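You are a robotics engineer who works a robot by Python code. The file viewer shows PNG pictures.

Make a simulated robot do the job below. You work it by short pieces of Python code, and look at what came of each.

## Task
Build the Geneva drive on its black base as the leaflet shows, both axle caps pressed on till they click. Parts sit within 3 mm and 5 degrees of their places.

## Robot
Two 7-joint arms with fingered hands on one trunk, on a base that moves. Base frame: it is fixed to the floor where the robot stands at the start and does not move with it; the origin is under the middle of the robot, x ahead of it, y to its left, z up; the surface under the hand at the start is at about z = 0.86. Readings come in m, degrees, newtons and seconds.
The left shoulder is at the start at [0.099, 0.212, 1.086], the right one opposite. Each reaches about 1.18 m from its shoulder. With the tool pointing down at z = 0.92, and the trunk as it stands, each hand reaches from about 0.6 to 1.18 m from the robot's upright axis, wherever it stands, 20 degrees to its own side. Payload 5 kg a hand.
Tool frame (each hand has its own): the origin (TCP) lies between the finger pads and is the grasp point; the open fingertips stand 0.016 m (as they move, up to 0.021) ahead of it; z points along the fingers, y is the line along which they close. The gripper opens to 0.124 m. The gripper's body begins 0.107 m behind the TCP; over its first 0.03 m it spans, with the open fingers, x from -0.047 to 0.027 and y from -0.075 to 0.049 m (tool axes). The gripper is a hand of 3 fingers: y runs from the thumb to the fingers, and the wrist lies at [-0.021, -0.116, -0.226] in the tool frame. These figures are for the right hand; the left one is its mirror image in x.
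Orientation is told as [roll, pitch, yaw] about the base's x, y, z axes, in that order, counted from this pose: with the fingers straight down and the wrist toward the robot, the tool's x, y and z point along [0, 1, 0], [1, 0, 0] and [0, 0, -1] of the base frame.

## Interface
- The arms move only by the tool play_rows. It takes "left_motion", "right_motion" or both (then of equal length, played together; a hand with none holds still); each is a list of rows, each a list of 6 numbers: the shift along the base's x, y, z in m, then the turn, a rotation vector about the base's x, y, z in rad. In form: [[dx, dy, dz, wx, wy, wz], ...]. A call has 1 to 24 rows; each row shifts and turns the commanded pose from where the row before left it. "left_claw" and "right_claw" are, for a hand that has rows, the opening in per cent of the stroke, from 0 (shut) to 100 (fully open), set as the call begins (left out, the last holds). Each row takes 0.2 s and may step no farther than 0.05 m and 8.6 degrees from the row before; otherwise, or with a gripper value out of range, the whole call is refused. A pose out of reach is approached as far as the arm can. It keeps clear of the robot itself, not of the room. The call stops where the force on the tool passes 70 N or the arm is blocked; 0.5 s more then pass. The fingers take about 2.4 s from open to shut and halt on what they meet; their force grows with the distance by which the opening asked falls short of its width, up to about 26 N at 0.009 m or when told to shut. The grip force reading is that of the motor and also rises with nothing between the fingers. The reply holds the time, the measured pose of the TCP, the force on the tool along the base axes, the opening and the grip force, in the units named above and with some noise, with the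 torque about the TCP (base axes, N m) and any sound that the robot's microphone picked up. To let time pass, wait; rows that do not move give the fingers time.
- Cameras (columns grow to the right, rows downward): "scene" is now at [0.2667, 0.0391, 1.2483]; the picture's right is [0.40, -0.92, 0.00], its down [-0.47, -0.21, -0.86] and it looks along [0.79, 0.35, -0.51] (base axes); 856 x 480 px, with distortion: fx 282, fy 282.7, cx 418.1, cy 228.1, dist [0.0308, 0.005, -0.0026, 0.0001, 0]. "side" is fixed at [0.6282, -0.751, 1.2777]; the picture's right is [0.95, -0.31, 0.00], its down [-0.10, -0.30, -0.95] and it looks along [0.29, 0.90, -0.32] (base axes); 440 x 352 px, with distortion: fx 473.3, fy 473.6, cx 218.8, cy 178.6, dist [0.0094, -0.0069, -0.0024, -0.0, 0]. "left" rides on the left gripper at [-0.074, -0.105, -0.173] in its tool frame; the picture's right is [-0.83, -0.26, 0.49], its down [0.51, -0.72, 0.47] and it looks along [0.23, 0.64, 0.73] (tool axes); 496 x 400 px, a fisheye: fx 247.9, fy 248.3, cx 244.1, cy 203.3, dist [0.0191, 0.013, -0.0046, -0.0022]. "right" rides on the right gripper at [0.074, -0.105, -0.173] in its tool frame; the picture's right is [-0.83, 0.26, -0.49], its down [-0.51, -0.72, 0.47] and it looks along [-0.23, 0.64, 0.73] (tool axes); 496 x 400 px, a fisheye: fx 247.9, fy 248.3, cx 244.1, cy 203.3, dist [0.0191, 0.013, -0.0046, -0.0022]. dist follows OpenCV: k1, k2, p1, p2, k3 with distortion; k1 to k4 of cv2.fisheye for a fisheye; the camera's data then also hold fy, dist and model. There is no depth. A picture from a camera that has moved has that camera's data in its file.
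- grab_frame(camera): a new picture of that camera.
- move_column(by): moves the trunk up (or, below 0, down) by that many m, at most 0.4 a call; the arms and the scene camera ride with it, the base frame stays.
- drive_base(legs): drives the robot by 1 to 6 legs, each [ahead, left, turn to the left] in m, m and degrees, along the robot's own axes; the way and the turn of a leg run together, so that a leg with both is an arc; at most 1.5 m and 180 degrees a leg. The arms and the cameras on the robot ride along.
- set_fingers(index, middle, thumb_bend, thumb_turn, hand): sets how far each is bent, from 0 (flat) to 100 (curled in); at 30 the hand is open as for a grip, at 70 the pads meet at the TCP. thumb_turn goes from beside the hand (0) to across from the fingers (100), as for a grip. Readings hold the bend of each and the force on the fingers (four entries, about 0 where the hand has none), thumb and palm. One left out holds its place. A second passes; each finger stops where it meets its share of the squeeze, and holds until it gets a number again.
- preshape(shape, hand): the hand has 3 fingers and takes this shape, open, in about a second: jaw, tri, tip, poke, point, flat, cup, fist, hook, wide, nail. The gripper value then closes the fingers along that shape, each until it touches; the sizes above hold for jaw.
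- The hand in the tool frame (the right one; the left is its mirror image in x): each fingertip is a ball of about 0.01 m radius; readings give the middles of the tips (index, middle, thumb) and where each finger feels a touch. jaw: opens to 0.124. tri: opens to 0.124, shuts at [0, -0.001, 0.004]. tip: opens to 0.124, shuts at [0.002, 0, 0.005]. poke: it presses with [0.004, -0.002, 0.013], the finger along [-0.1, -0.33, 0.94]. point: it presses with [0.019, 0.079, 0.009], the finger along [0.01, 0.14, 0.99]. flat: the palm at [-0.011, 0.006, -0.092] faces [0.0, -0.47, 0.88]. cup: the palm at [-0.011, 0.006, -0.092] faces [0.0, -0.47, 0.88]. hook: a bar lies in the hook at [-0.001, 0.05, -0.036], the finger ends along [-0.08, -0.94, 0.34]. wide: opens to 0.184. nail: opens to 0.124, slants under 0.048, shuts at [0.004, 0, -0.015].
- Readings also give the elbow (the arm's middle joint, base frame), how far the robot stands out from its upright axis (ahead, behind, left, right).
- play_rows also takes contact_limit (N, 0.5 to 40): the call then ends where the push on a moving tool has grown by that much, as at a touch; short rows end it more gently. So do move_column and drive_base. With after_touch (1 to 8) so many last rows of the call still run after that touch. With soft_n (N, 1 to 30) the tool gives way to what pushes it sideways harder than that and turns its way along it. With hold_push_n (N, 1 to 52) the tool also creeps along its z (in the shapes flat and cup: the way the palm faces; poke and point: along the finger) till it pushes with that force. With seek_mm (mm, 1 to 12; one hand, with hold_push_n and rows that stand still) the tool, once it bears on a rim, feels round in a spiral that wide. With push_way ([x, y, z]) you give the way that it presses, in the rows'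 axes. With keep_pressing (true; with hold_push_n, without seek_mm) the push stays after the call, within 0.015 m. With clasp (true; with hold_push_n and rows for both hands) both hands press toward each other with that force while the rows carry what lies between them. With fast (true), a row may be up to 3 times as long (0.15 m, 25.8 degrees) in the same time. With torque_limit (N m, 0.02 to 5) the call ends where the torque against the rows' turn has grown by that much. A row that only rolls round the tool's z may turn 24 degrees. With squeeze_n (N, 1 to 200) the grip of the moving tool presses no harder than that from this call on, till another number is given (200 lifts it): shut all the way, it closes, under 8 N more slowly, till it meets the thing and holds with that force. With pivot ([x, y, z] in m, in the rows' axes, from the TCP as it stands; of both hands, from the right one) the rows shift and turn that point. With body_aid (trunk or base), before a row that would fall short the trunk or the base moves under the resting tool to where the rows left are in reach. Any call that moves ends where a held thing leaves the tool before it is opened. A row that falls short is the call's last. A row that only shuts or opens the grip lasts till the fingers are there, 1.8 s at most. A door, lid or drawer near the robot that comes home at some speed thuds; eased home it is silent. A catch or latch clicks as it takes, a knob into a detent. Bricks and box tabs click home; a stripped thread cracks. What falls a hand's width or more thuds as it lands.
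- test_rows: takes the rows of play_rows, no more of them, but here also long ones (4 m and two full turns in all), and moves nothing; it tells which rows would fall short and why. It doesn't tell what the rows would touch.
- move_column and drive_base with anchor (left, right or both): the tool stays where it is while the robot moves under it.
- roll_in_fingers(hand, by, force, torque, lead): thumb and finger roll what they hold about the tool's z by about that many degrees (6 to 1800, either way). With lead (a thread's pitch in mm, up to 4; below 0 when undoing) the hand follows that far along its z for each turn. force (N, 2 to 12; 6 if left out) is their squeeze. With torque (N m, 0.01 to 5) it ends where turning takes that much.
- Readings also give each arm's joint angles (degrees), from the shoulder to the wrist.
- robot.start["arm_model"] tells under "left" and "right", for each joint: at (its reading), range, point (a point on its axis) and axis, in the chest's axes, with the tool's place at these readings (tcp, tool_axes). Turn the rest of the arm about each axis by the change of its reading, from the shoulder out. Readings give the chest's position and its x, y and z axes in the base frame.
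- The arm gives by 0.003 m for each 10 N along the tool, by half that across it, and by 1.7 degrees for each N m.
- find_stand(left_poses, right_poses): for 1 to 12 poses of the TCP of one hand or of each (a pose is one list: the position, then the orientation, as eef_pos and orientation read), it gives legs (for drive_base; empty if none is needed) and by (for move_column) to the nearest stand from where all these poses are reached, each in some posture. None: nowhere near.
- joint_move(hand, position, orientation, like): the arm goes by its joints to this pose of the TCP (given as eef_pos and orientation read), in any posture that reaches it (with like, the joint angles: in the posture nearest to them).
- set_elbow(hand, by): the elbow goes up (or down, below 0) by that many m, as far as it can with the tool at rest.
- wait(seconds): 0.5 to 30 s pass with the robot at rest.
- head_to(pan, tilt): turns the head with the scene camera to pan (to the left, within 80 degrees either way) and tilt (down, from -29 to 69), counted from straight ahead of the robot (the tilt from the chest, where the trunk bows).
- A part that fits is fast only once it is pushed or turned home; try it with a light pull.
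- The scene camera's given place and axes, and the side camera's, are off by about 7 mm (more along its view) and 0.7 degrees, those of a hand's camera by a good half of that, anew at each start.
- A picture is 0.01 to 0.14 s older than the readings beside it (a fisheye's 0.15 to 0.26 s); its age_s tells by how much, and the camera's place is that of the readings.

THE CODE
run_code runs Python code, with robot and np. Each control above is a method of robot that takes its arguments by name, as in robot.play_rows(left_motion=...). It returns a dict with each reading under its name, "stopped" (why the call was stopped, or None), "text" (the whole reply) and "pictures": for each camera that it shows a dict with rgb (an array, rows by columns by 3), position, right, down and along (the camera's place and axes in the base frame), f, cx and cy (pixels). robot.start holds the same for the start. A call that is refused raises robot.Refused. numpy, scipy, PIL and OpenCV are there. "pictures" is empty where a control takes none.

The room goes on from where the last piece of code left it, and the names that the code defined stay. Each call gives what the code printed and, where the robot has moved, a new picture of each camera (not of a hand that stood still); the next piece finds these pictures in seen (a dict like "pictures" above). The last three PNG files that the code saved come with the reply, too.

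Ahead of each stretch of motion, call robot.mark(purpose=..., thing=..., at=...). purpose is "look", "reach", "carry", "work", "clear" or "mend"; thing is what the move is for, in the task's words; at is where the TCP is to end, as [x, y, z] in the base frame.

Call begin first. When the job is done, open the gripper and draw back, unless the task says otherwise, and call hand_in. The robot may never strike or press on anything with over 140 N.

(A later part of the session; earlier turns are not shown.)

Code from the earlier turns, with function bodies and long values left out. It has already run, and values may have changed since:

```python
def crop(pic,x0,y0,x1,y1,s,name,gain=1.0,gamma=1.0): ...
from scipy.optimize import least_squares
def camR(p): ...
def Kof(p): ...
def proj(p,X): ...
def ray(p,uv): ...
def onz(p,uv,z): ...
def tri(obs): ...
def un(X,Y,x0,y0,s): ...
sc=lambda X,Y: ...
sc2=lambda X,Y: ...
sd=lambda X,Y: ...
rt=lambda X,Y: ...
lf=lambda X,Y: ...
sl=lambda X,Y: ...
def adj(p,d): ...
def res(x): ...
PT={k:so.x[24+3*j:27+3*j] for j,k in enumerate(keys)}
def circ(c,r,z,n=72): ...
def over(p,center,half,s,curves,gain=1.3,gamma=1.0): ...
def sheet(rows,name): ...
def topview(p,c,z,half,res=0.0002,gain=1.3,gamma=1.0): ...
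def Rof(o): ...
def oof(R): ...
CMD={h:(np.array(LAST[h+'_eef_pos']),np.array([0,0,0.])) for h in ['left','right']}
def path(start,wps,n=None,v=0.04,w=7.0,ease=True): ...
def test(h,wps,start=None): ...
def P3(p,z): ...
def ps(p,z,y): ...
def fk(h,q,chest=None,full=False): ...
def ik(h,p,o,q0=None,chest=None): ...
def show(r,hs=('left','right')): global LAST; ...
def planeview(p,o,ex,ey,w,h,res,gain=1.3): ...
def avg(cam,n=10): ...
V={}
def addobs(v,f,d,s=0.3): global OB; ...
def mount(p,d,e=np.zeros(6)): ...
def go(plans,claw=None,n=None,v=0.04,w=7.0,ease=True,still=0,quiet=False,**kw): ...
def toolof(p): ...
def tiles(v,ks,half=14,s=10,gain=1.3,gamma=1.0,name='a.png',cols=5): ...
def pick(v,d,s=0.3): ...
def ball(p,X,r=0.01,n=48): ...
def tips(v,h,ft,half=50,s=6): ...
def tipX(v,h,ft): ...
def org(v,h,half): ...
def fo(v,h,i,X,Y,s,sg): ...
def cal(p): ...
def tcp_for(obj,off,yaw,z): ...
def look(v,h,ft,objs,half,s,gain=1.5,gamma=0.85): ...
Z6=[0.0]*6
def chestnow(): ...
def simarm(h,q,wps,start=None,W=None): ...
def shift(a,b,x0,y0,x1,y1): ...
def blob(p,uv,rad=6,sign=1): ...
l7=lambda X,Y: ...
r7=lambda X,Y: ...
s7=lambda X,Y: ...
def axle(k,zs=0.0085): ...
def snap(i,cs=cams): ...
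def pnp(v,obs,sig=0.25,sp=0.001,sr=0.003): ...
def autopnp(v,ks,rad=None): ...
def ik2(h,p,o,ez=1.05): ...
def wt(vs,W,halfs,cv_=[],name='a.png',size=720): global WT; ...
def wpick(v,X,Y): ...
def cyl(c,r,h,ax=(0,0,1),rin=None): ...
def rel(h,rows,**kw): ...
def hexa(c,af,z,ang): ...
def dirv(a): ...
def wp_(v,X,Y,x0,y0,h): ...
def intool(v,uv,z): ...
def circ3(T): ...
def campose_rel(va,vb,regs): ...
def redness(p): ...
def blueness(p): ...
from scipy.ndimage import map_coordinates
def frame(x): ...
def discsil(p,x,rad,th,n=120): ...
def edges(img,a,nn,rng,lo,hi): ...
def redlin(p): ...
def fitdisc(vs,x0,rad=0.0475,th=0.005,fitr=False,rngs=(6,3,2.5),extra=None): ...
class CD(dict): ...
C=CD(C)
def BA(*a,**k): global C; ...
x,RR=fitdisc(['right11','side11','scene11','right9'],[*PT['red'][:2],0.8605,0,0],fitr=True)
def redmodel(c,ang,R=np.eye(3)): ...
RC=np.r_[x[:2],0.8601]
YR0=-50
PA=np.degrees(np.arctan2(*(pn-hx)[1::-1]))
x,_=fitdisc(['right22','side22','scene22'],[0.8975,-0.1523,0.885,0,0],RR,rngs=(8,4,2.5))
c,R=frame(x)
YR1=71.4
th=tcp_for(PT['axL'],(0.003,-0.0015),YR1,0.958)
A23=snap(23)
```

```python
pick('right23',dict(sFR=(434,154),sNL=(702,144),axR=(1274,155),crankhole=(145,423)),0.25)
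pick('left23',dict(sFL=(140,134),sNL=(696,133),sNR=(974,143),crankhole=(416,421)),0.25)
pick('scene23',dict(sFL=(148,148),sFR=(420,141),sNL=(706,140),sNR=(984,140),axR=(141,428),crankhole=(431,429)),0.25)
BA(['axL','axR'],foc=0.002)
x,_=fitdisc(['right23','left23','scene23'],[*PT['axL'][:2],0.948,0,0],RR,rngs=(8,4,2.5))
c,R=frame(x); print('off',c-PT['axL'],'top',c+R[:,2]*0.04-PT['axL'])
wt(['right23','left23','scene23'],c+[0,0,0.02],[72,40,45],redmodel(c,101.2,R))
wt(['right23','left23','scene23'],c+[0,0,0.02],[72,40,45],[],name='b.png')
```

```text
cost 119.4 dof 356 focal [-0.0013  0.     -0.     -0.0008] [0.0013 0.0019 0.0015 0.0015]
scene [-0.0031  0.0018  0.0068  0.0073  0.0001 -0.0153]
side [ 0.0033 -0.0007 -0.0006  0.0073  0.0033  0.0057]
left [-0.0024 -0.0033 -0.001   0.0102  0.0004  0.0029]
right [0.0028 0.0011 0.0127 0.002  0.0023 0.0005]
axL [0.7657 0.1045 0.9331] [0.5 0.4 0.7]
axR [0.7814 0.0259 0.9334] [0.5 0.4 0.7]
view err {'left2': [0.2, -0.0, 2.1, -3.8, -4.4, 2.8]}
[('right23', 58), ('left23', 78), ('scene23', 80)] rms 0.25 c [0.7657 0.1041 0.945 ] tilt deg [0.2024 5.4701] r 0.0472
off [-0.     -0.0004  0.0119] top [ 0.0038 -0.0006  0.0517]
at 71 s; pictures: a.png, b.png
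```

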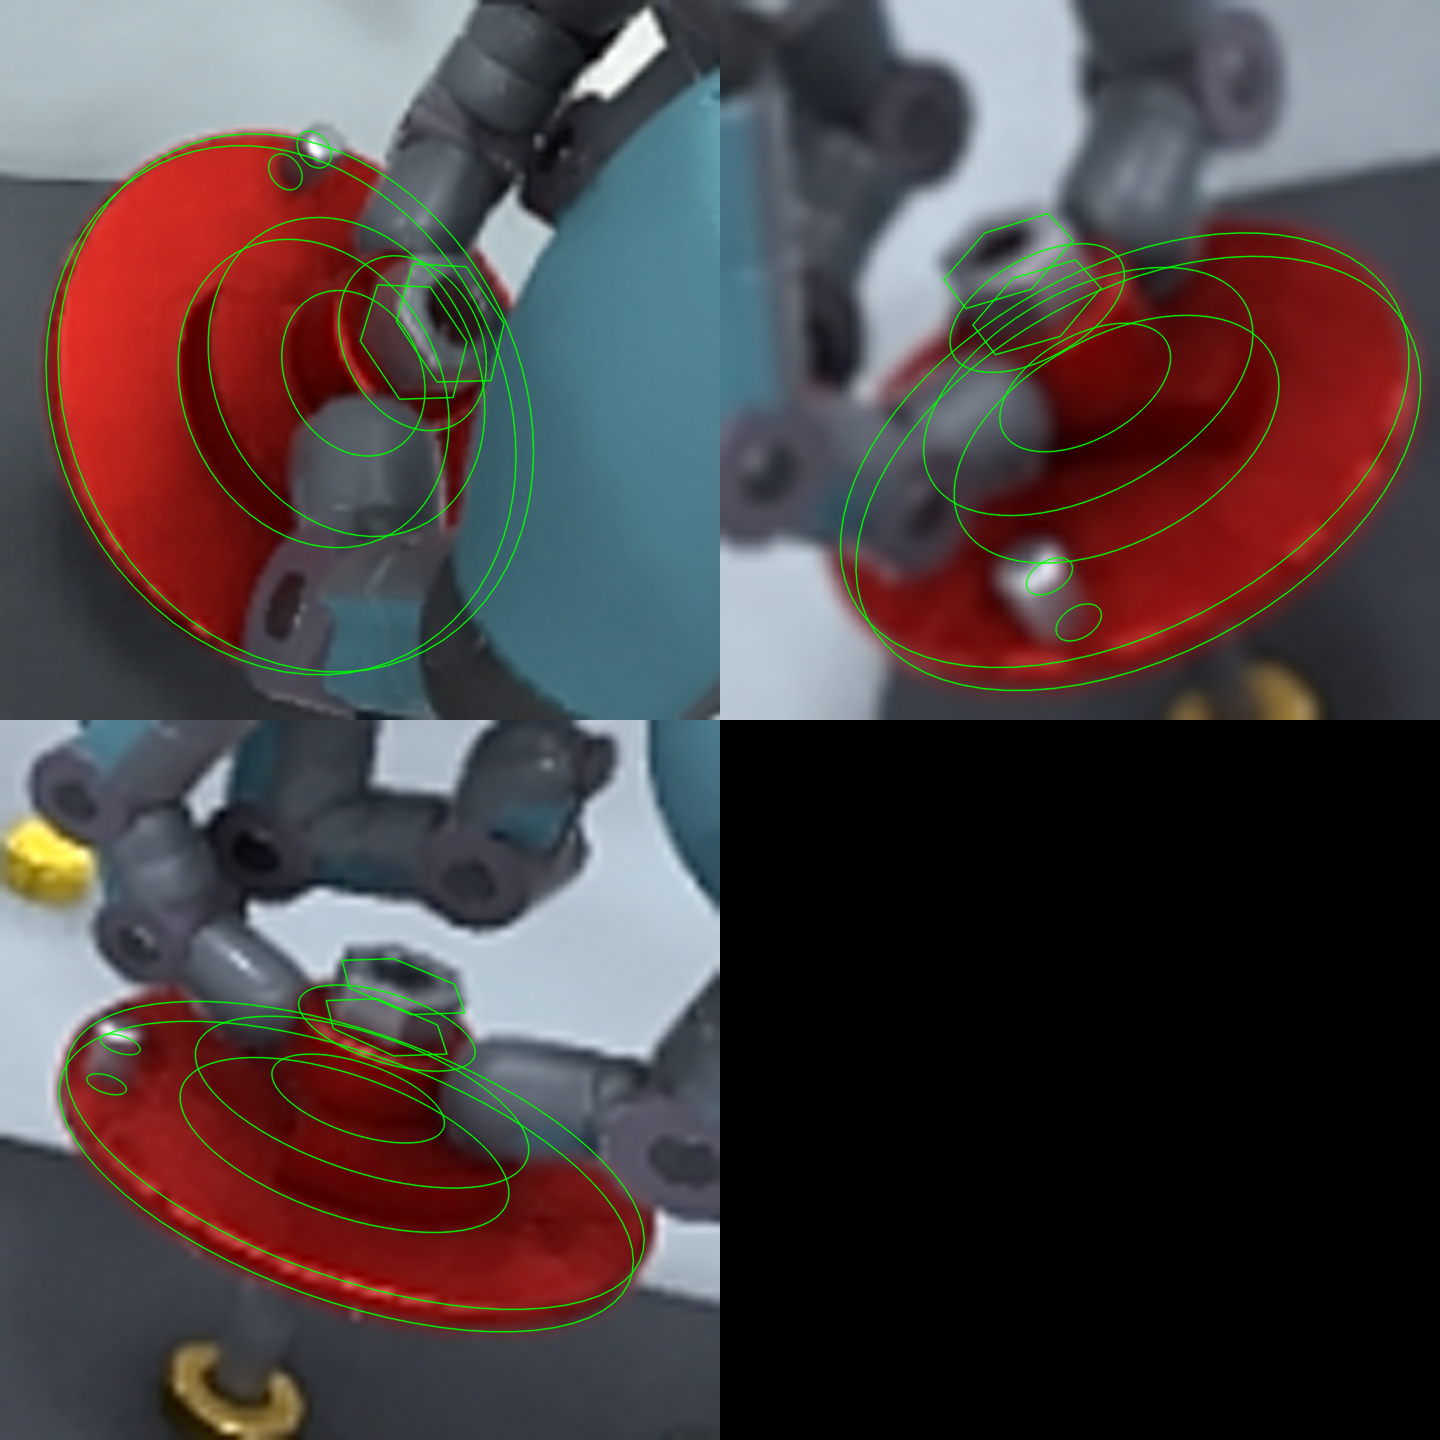

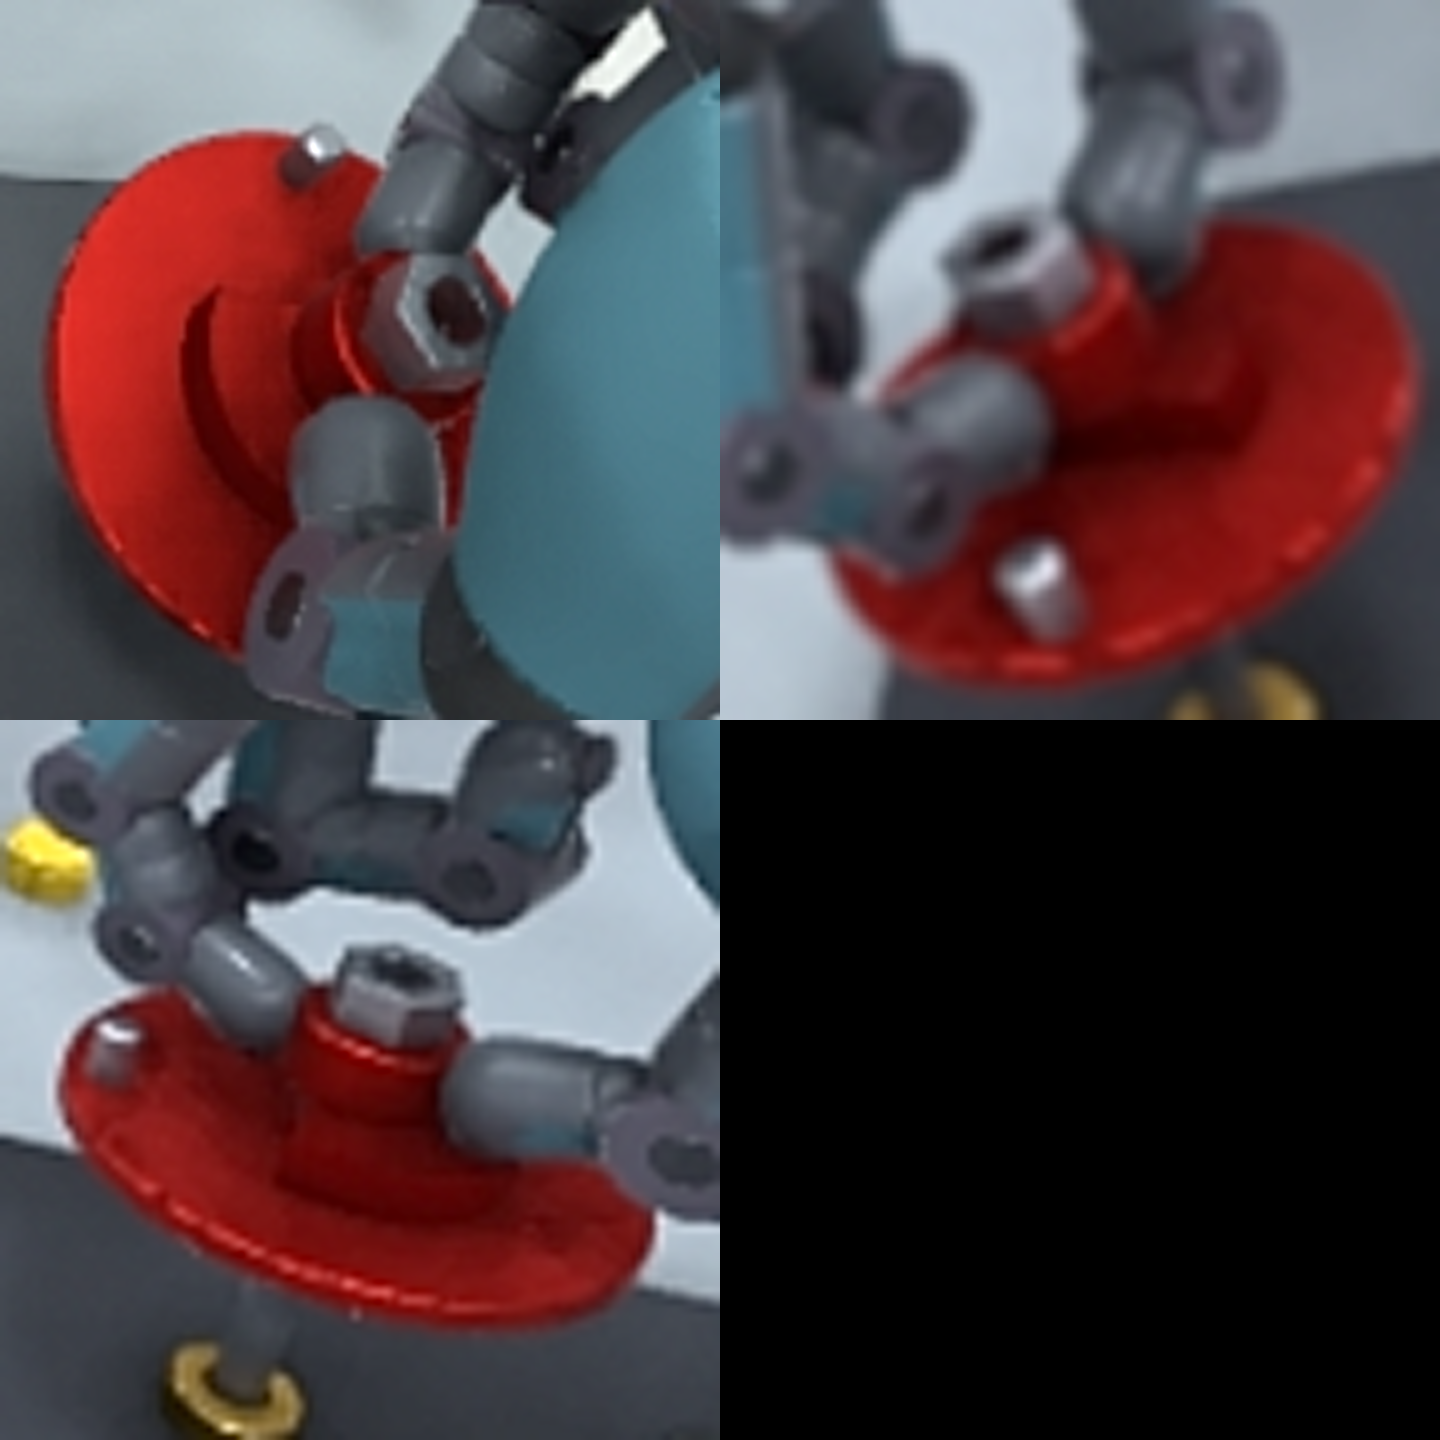

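```python
HO=[('right23',wpick('right23',454,312)),('left23',wpick('left23',1004,245)),('scene23',wpick('scene23',400,972))]
PO=[('right23',wpick('right23',322,143)),('left23',wpick('left23',1030,565)),('scene23',wpick('scene23',120,1033))]
H,e=tri([(C[v],u) for v,u in HO]); print(H-PT['axL'],e)
Pn,e=tri([(C[v],u) for v,u in PO]); print(Pn-PT['axL'],e)
def ex(y):
    c,R=frame(y); return np.concatenate([(proj(C[v],c+R[:,2]*0.040)[0]-u)*3 for v,u in HO])
x,_=fitdisc(['right23','left23','scene23'],x,RR,rngs=(3,2.5),extra=ex)
c,R=frame(x); print('bottom',c-PT['axL'],'grip',c+R[:,2]*0.0255-PT['axL'],'top',c+R[:,2]*0.04-PT['axL'])
q=R.T@(Pn-c); print(q,np.degrees(np.arctan2(q[1],q[0])))
for v,u in PO:
    o=C[v]['position']; d=ray(C[v],u)[0]; t=((c+R[:,2]*0.0148-o)@R[:,2])/(d@R[:,2]); q=R.T@(o+t*d-c); print(v,q,np.degrees(np.arctan2(q[1],q[0])))
wt(['right23','left23','scene23'],c+[0,0,0.02],[72,40,45],redmodel(c,100,R))
```

```text
[0.0026 0.0001 0.0548] [array([ 0.5, -0.6]), array([0.1, 0.1]), array([0.3, 0.3])]
[-0.0053  0.0392  0.0293] [array([ 0.6, -0. ]), array([0.6, 0.3]), array([ 0.1, -0.2])]
[('right23', 56), ('left23', 82), ('scene23', 85)] rms 0.23 c [0.7657 0.104  0.9456] tilt deg [-0.377   4.6899] r 0.0472
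bottom [ 0.     -0.0005  0.0125] grip [ 0.0021 -0.0003  0.0379] top [ 0.0033 -0.0002  0.0524]
[-0.0067  0.0396  0.0166] 99.53653183285607
right23 [-0.0062  0.0406  0.0148] 98.63380011220269
left23 [-0.0041  0.0373  0.0148] 96.21023390577895
scene23 [-0.0042  0.0397  0.0148] 96.01289412336884
at 71 s; pictures: a.png
```

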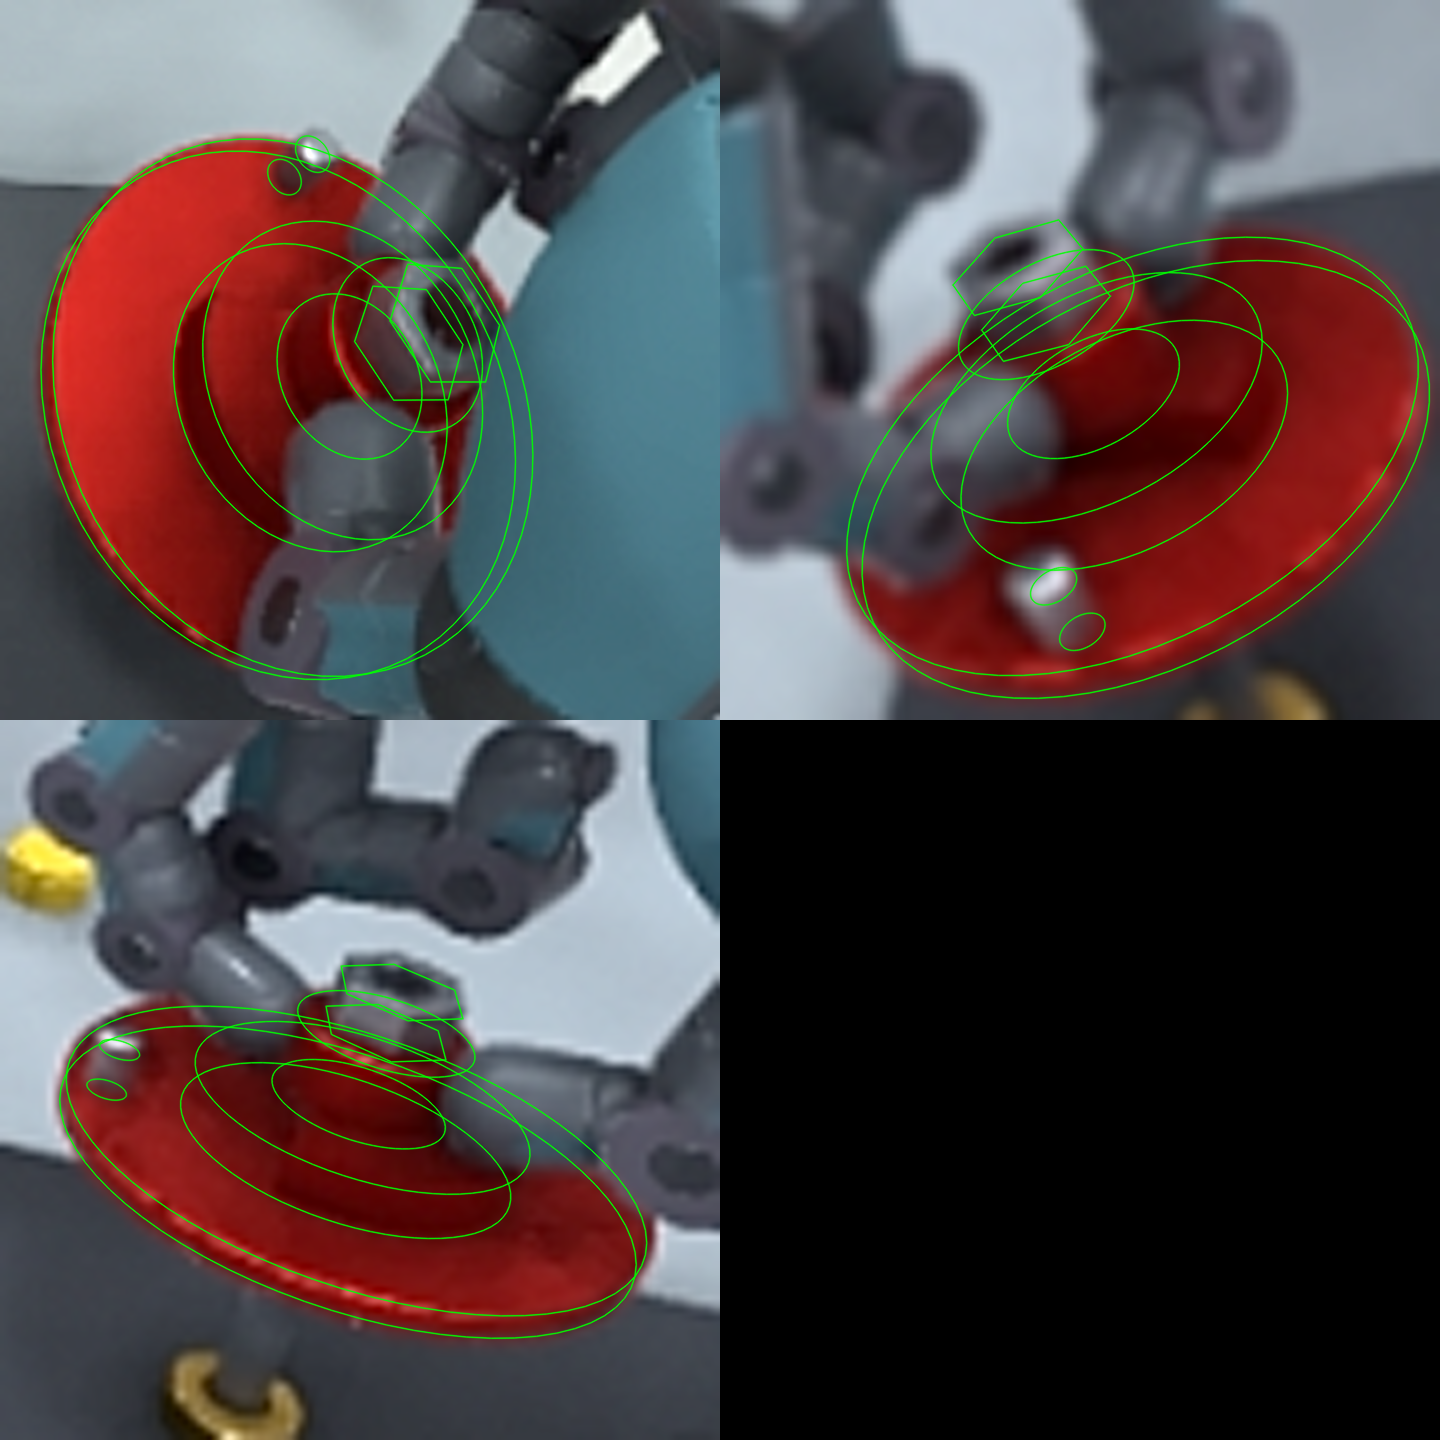

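```python
def edges2(p,a,nn,rng,col):
    """outermost edge of a coloured thing, by the steepest fall of a linear colour measure"""
    f=p['f32']; L=f[...,col]-0.5*(f.sum(2)-f[...,col]); N=L/(f.sum(2)/3+25)
    s=np.arange(-rng,rng+.01,0.1); P=a[:,None,:]+s[None,:,None]*nn[:,None,:]
    v=map_coordinates(L,[P[...,1],P[...,0]],order=3,mode='nearest'); w=map_coordinates(N,[P[...,1],P[...,0]],order=1,mode='nearest'); out=[]
    for i in range(len(a)):
        if w[i,:5].mean()<0.4 or w[i,-5:].mean()>(0.1 if col==0 else 0.25): continue
        g=-np.gradient(v[i]); k=np.argmax(g)
        if 8<k<len(s)-9:
            gg=np.clip(g[k-8:k+9]-0.4*g[k],0,None); out.append((i,(gg*s[k-8:k+9]).sum()/gg.sum()))
    return out
def fitdisc2(vs,x0,rad,th=0.005,rngs=(4,3),extra=None,fitr=False):
    x=np.array(x0,float)
    for rng in rngs:
        D=[]
        for v in vs:
            a,nn=discsil(C[v],x,rad,th); e=edges2(V[v],a,nn,rng,0)
            if e: i=[k for k,_ in e]; D.append((v,i,a[i]+np.array([s for _,s in e])[:,None]*nn[i]))
        def f(y):
            rr=[]
            for j,(v,i,q) in enumerate(D):
                a,nn=discsil(C[v],y[:5],rad,th); rr.append(((a[i]-q)*nn[i]).sum(1)+y[5+j])
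            rr.append(y[5:]*2)
            if extra: rr.append(extra(y[:5]))
            return np.concatenate(rr)
        s=least_squares(f,np.r_[x,np.zeros(len(D))],x_scale=[.001]*3+[.02]*2+[1]*len(D),loss='soft_l1',f_scale=0.5); x=s.x[:5]
    print([(v,len(i)) for v,i,q in D],'med',np.round(np.median(np.abs(s.fun)),2),'c',x[:3],'tilt',np.degrees(x[3:5]),'bias',s.x[5:]); return x
fitdisc2(['right11','side11','scene11','right9'],[*PT['red'][:2],0.8605,0,0],RR)
print(PT['red'])
def ex(y):
    c,R=frame(y); return np.concatenate([np.tile(proj(C[v],c+R[:,2]*0.0405)[0]-u,12) for v,u in HO])
xa=fitdisc2(['right23','left23','scene23'],x,RR)
x=fitdisc2(['right23','left23','scene23'],x,RR,extra=ex)
c,R=frame(x); print('bottom',c-PT['axL'],'grip',c+R[:,2]*0.0255-PT['axL'],'top',c+R[:,2]*0.04-PT['axL'])
q=R.T@(Pn-c); print(q,np.degrees(np.arctan2(q[1],q[0])))
wt(['right23','left23','scene23'],c+[0,0,0.02],[72,40,45],redmodel(c,np.degrees(np.arctan2(q[1],q[0])),R))
```

```text
[('right11', 95), ('side11', 111), ('scene11', 111), ('right9', 111)] med 0.18 c [ 0.9043 -0.1438  0.8611] tilt [0.6504 0.4681] bias [ 0.1814 -0.4425 -0.2353 -0.0099]
[ 0.9045 -0.1437  0.9008]
[('right23', 56), ('left23', 81), ('scene23', 86)] med 0.34 c [0.766  0.1043 0.9461] tilt [0.0457 5.019 ] bias [-0.2393  0.1903  0.2135]
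[('right23', 56), ('left23', 83), ('scene23', 80)] med 0.22 c [0.7662 0.1042 0.9468] tilt [-0.452   3.3944] bias [-0.2383  0.1485  0.1425]
bottom [ 0.0005 -0.0003  0.0137] grip [ 0.002  -0.0001  0.0391] top [0.0029 0.     0.0536]
[-0.0067  0.0394  0.0155] 99.60470191764952
at 71 s; pictures: a.png
```

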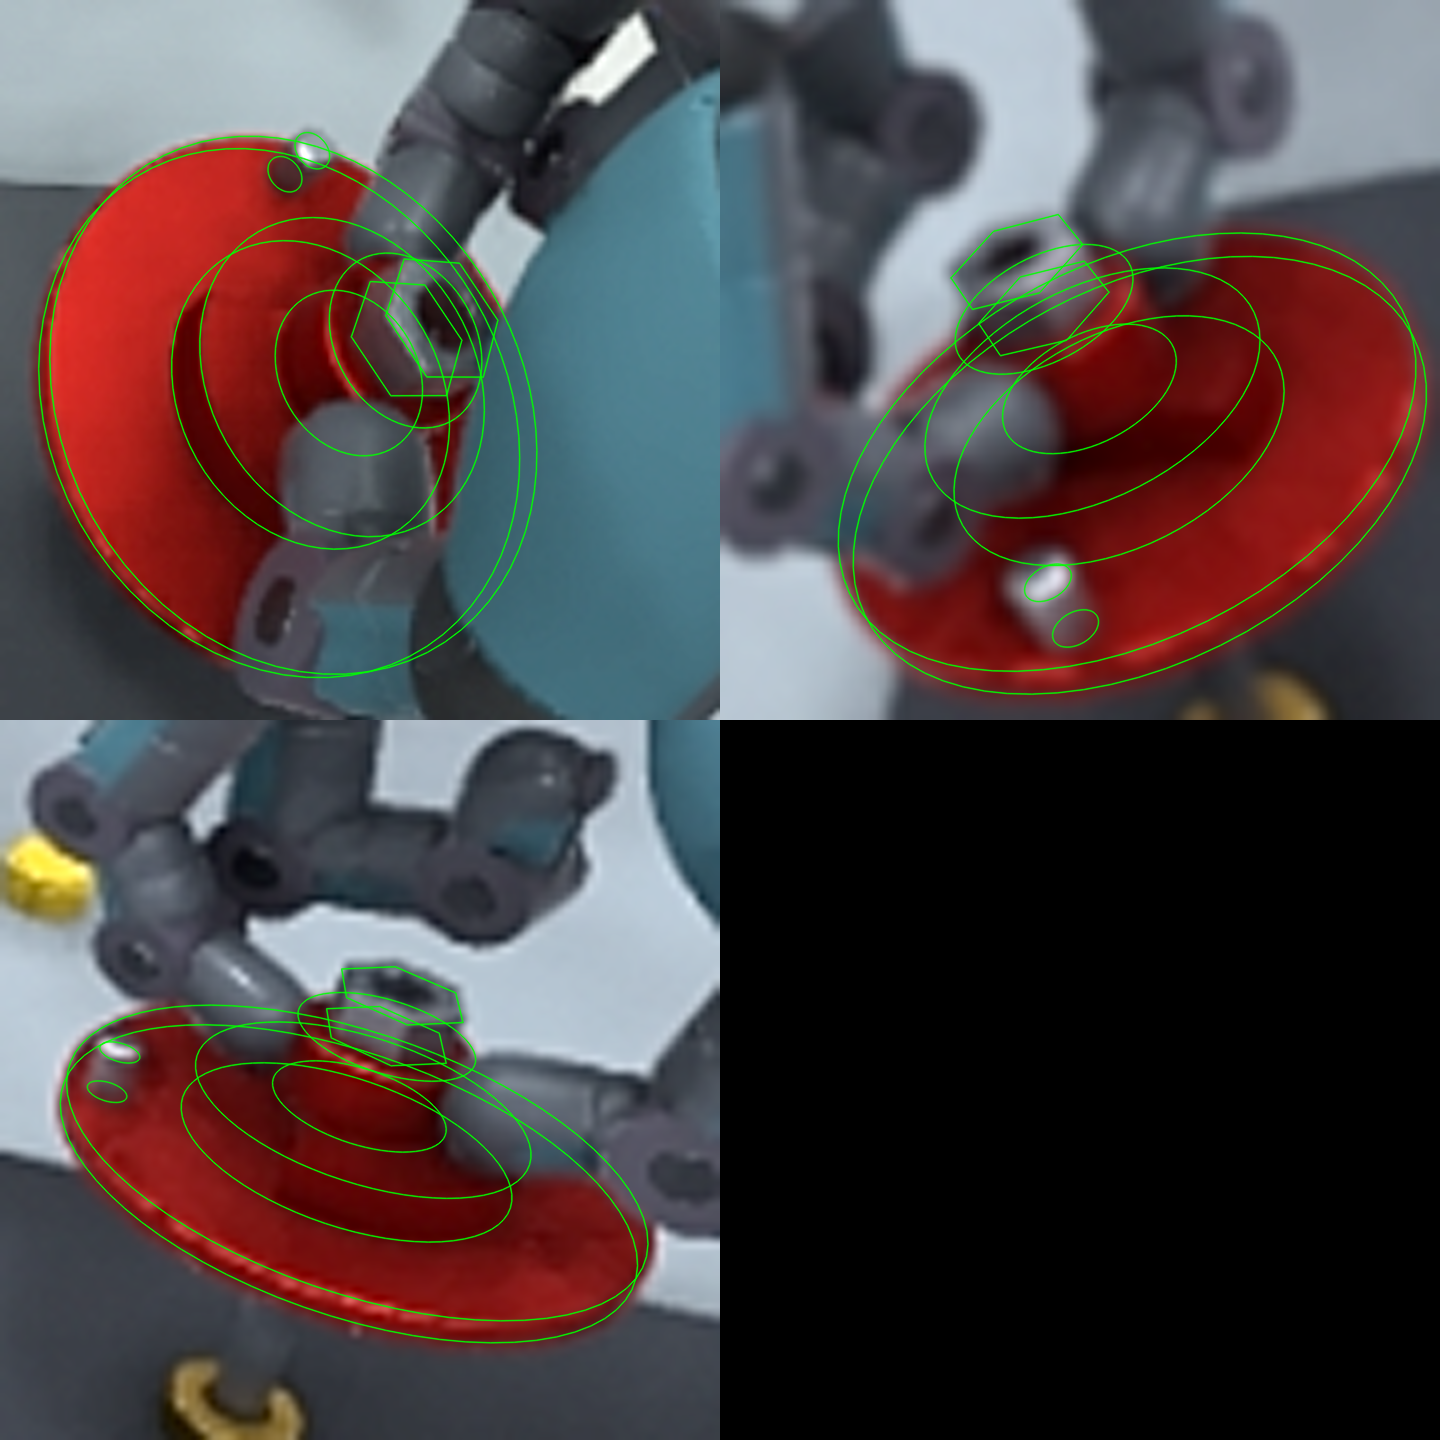

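```python
w=np.radians(1.9)/3
rows=[[-0.0001,0.0001,-0.003,0,0,w]]*3+[[0,0,-0.003]]*5+[[-0.0003,0,-0.003]]*4+[[0,0,-0.005]]*5+[[0,0,-0.0025]]*4
print(np.sum([np.array(q[:3]) for q in rows],0))
r=rel('right',rows,contact_limit=4)
A24=snap(24)
for v,ks in [('right24',['sNL']),('left24',['sFL','sNL','sNR']),('scene24',['sNL','sNR'])]:
    pnp(v,{k:blob(V[v],proj(C[v],PT[k])[0],{'right':9,'left':6,'scene':9}[V[v]['cam']] if k!='sNR' or V[v]['cam']!='left' else 4) for k in ks})
zb=r['right_eef_pos'][2]-0.0125
x=fitdisc2(['right24','left24','scene24'],[*PT['axL'][:2],zb,0,0],RR,rngs=(6,3))
c,R=frame(x); print('bottom',c-PT['axL'])
wt(['right24','left24','scene24'],c+[0,0,0.02],[72,40,45],redmodel(c,101.2,R))
```

```text
[-0.0015  0.0003 -0.071 ]
t 75.2 stopped stopped in row 20 (right hand): the force on the tool changed by as much as was asked; the commanded pose now lies on the row's line, as far along as the tool got
  right_eef_pos: [0.7664, 0.106, 0.8956]
  right_orientation: [0.2, 0.1, 73.0]
  right_ft_force: [-0.5, -0.1, -2.3]
  right_ft_torque: [0.01, 0.01, 0.0]
  right_gripper_width: 0.0205
  right_grip_force: 12.2
  right_shape: nail
  right_bend: [73.0, 100.0, 50.0, 100.0]
  right_finger forces: [13.4, 0.0, 0.0, 0.0, 11.9, 0.0]
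  right_fingertips: [[0.0047, 0.0188, -0.0138], [-0.0134, -0.0028, -0.0701], [0.0031, -0.0233, -0.017]]
  right_touch: [[0.0036, 0.0115, -0.0121], -, [0.0028, -0.0153, -0.0167]]
  right_joint angles: [119.7, 50.8, -78.1, 116.0, 87.7, -61.3, 3.1]
  right_elbow: [0.612, -0.4249, 1.0603]
  right joints allow a turn about the tool's z of: [160.0, -180.0]
  stopped in row 20 (right hand): the force on the tool changed by as much as was asked; the commanded pose now lies on the row's line, as far along as the tool got
right24 pnp [-0.3  0.1  0.1  0.3  0.4  0.3] res [-0.01 -0.01]
left24 pnp [ 0.4 -0.4 -2.  -1.1  4.2  0.2] res [ 0.7   0.12 -0.55  0.06 -0.05 -0.17]
scene24 pnp [-0.1  0.1  0.2  0.3 -0.1 -0.5] res [-0.04 -0.04  0.02  0.02]
[('right24', 56), ('left24', 80), ('scene24', 70)] med 0.25 c [0.7641 0.1052 0.8841] tilt [0.9651 4.7612] bias [-0.7856 -0.0096 -0.1688]
bottom [-0.0016  0.0007 -0.049 ]
at 75 s; pictures: scene, right, side, a.png
```

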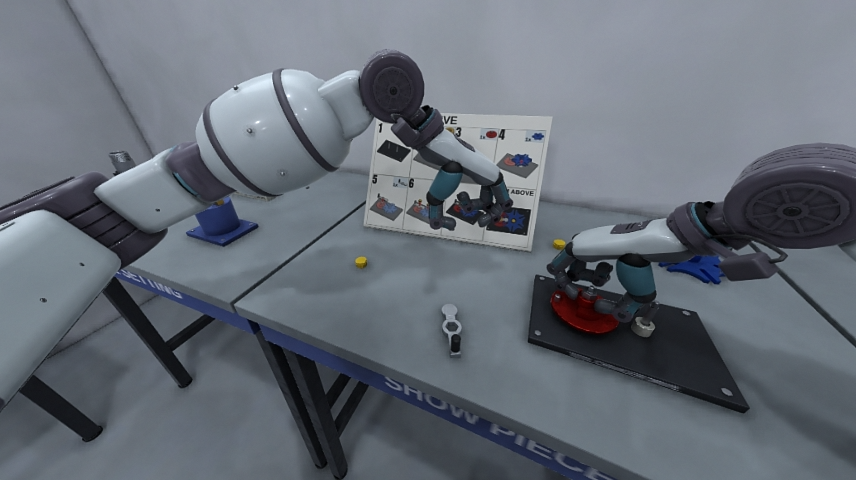

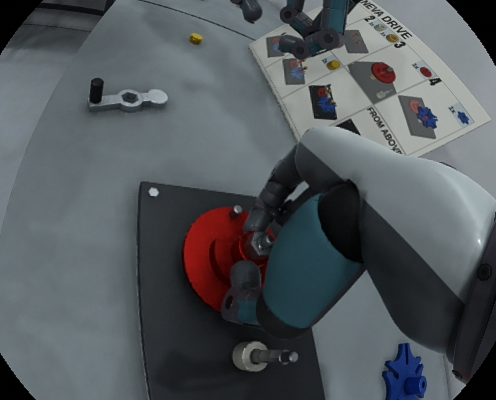

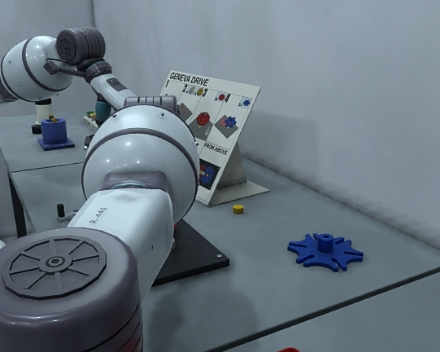

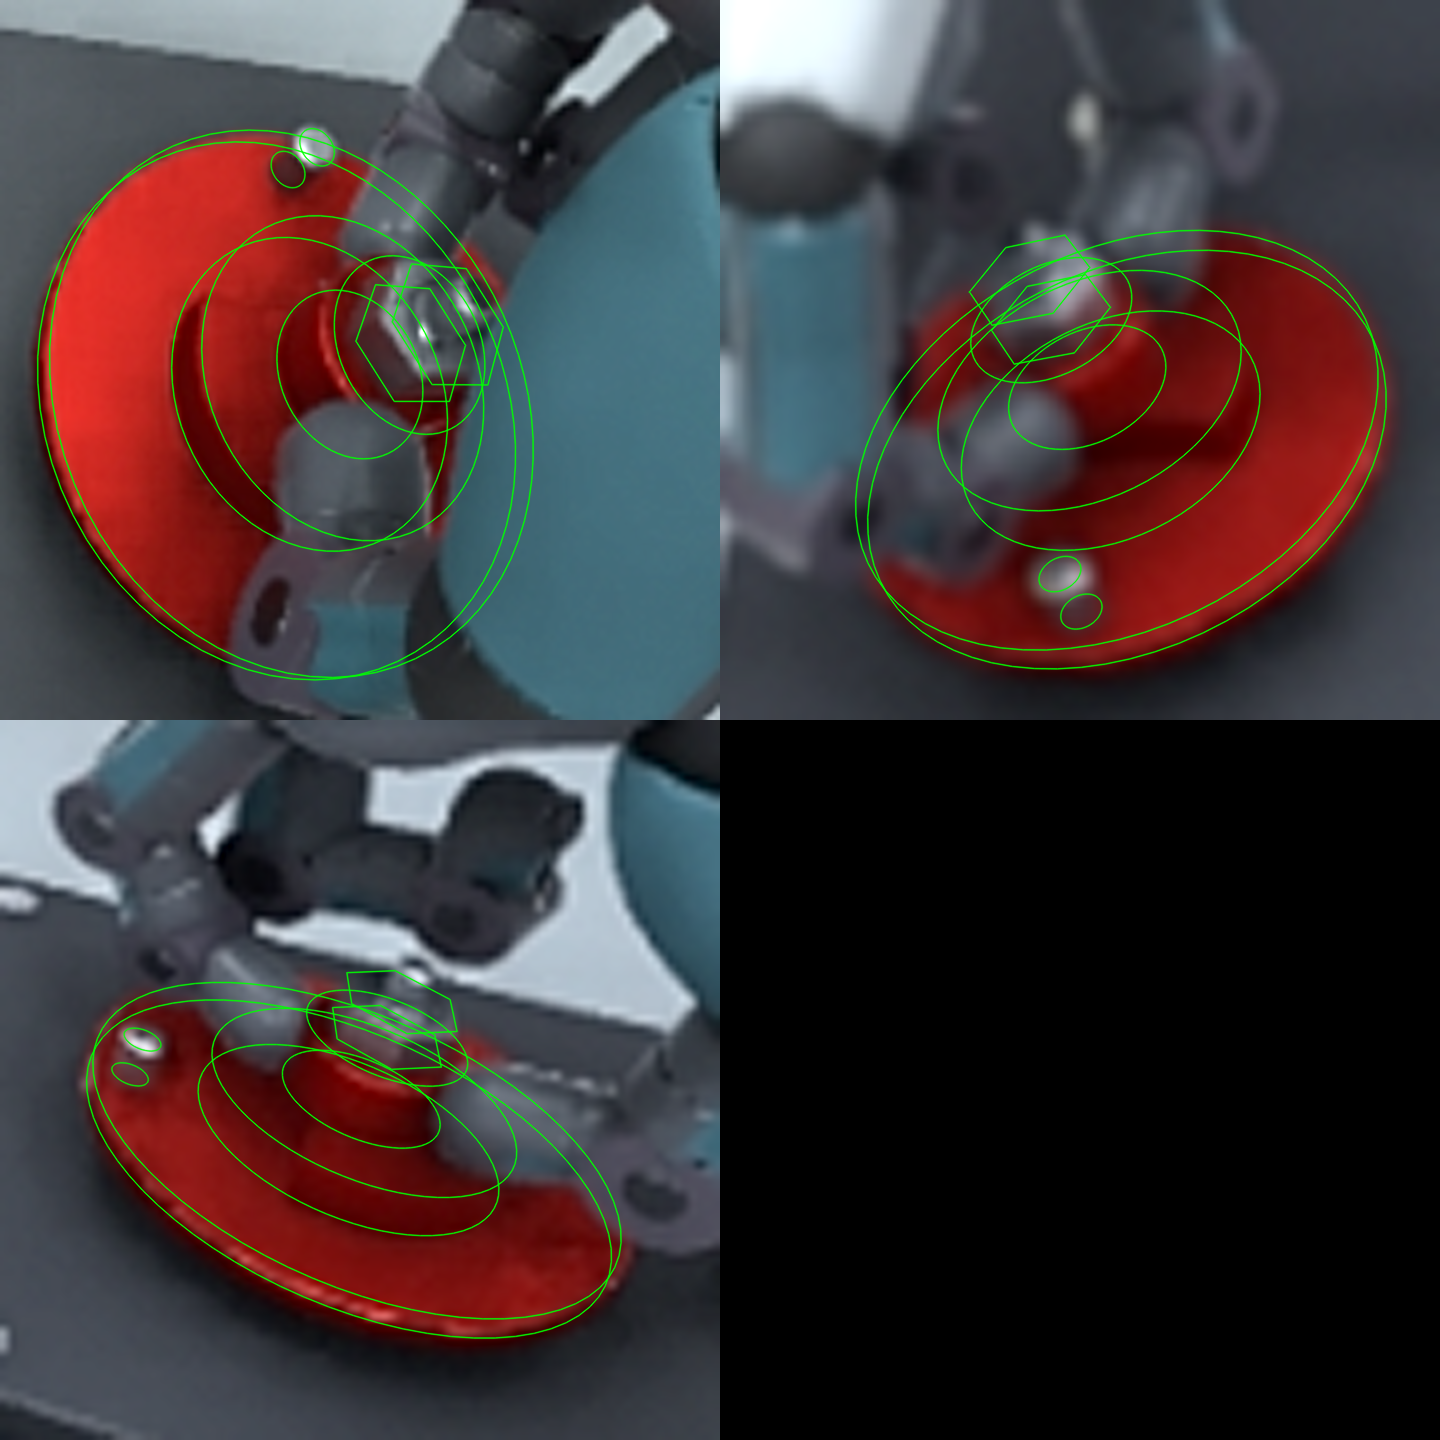

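```python
PO=[('right24',wpick('right24',316,148)),('left24',wpick('left24',1062,577)),('scene24',wpick('scene24',139,1043))]
Pn,e=tri([(C[v],u) for v,u in PO]); q=Pn-PT['axL']; print(Pn,e,np.hypot(*q[:2]),np.degrees(np.arctan2(q[1],q[0])))
c=P3(PT['axL'],Pn[2]-0.0148)
wt(['right24','left24','scene24'],c+[0,0,0.02],[72,40,45],redmodel(c,np.degrees(np.arctan2(q[1],q[0]))))
```

```text
[0.7575 0.1443 0.899 ] [array([-0.4,  0. ]), array([-0.1,  0.1]), array([ 0.1, -0.1])] 0.040665946058386526 101.64980394563877
at 75 s; pictures: a.png
```

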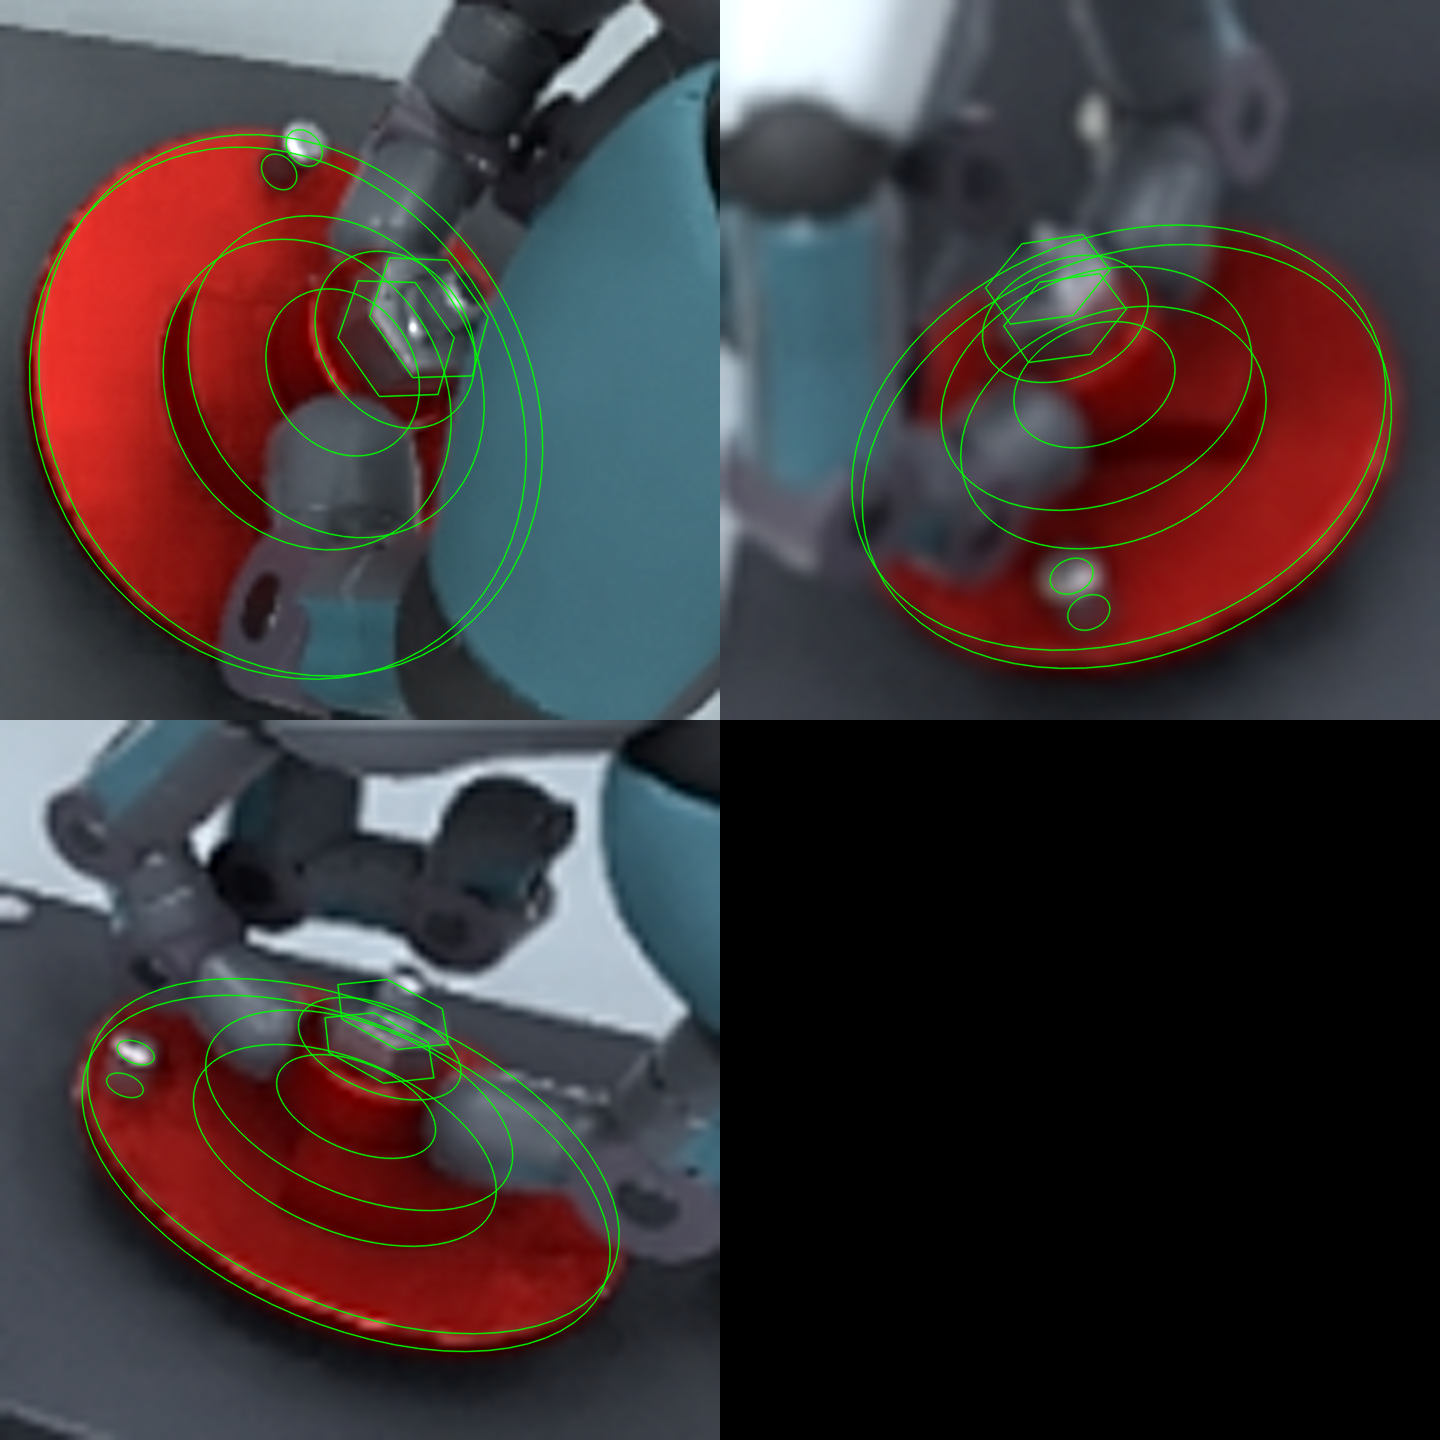

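```python
r=rel('right',[Z6]*5,hold_push_n=2)
A25=snap(25)
for v,ks in [('right25',['sNL']),('left25',['sNL','sNR']),('scene25',['sNL','sNR'])]:
    pnp(v,{k:blob(V[v],proj(C[v],PT[k])[0],{'right':9,'left':6,'scene':9}[V[v]['cam']] if k!='sNR' or V[v]['cam']!='left' else 4) for k in ks})
Pn,e=tri([(C[v],blob(V[v],proj(C[v],Pn-[0,0,0.002])[0],5)) for v in ['right25','left25','scene25']]); q=Pn-PT['axL']; print(Pn,e,np.hypot(*q[:2]),np.degrees(np.arctan2(q[1],q[0])))
c=P3(PT['axL'],Pn[2]-0.0148)
wt(['right25','scene25'],c+[0,0,0.02],[72,45],redmodel(c,np.degrees(np.arctan2(q[1],q[0]))))
```

```text
t 76.4 stopped None
  right_eef_pos: [0.7664, 0.106, 0.8952]
  right_orientation: [0.2, 0.1, 73.0]
  right_ft_force: [0.0, -0.7, 0.2]
  right_mean force: [0.66, -1.09, -0.13]
  right_ft_torque: [0.06, -0.04, -0.01]
  right_gripper_width: 0.0205
  right_grip_force: 12.3
  right_shape: nail
  right_bend: [73.0, 100.0, 50.0, 100.0]
  right_finger forces: [12.9, 0.1, 0.0, 0.0, 12.7, 0.0]
  right_fingertips: [[0.0047, 0.0188, -0.0138], [-0.0134, -0.0028, -0.0701], [0.0031, -0.0233, -0.017]]
  right_touch: [[0.0032, 0.011, -0.0119], -, [0.0031, -0.0152, -0.016]]
  right_joint angles: [119.6, 50.8, -78.1, 116.0, 87.7, -61.2, 3.1]
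  right_elbow: [0.612, -0.4249, 1.0603]
  right joints allow a turn about the tool's z of: [160.0, -180.0]
right25 pnp [-0.3  0.2  0.1  0.4  0.5  0.3] res [-0.01 -0.01]
left25 pnp [-0.3  0.4 -0.1  0.5  0.6 -0.8] res [-0.01  0.08  0.03 -0.07]
scene25 pnp [-0.1  0.   0.2  0.2 -0.  -0.6] res [-0.04 -0.04  0.02  0.02]
[0.757  0.1443 0.8987] [array([0.9, 0.1]), array([0.6, 0.1]), array([-0.1, -0. ])] 0.04078469260769563 102.2904794835039
at 76 s; pictures: scene, side, a.png
```

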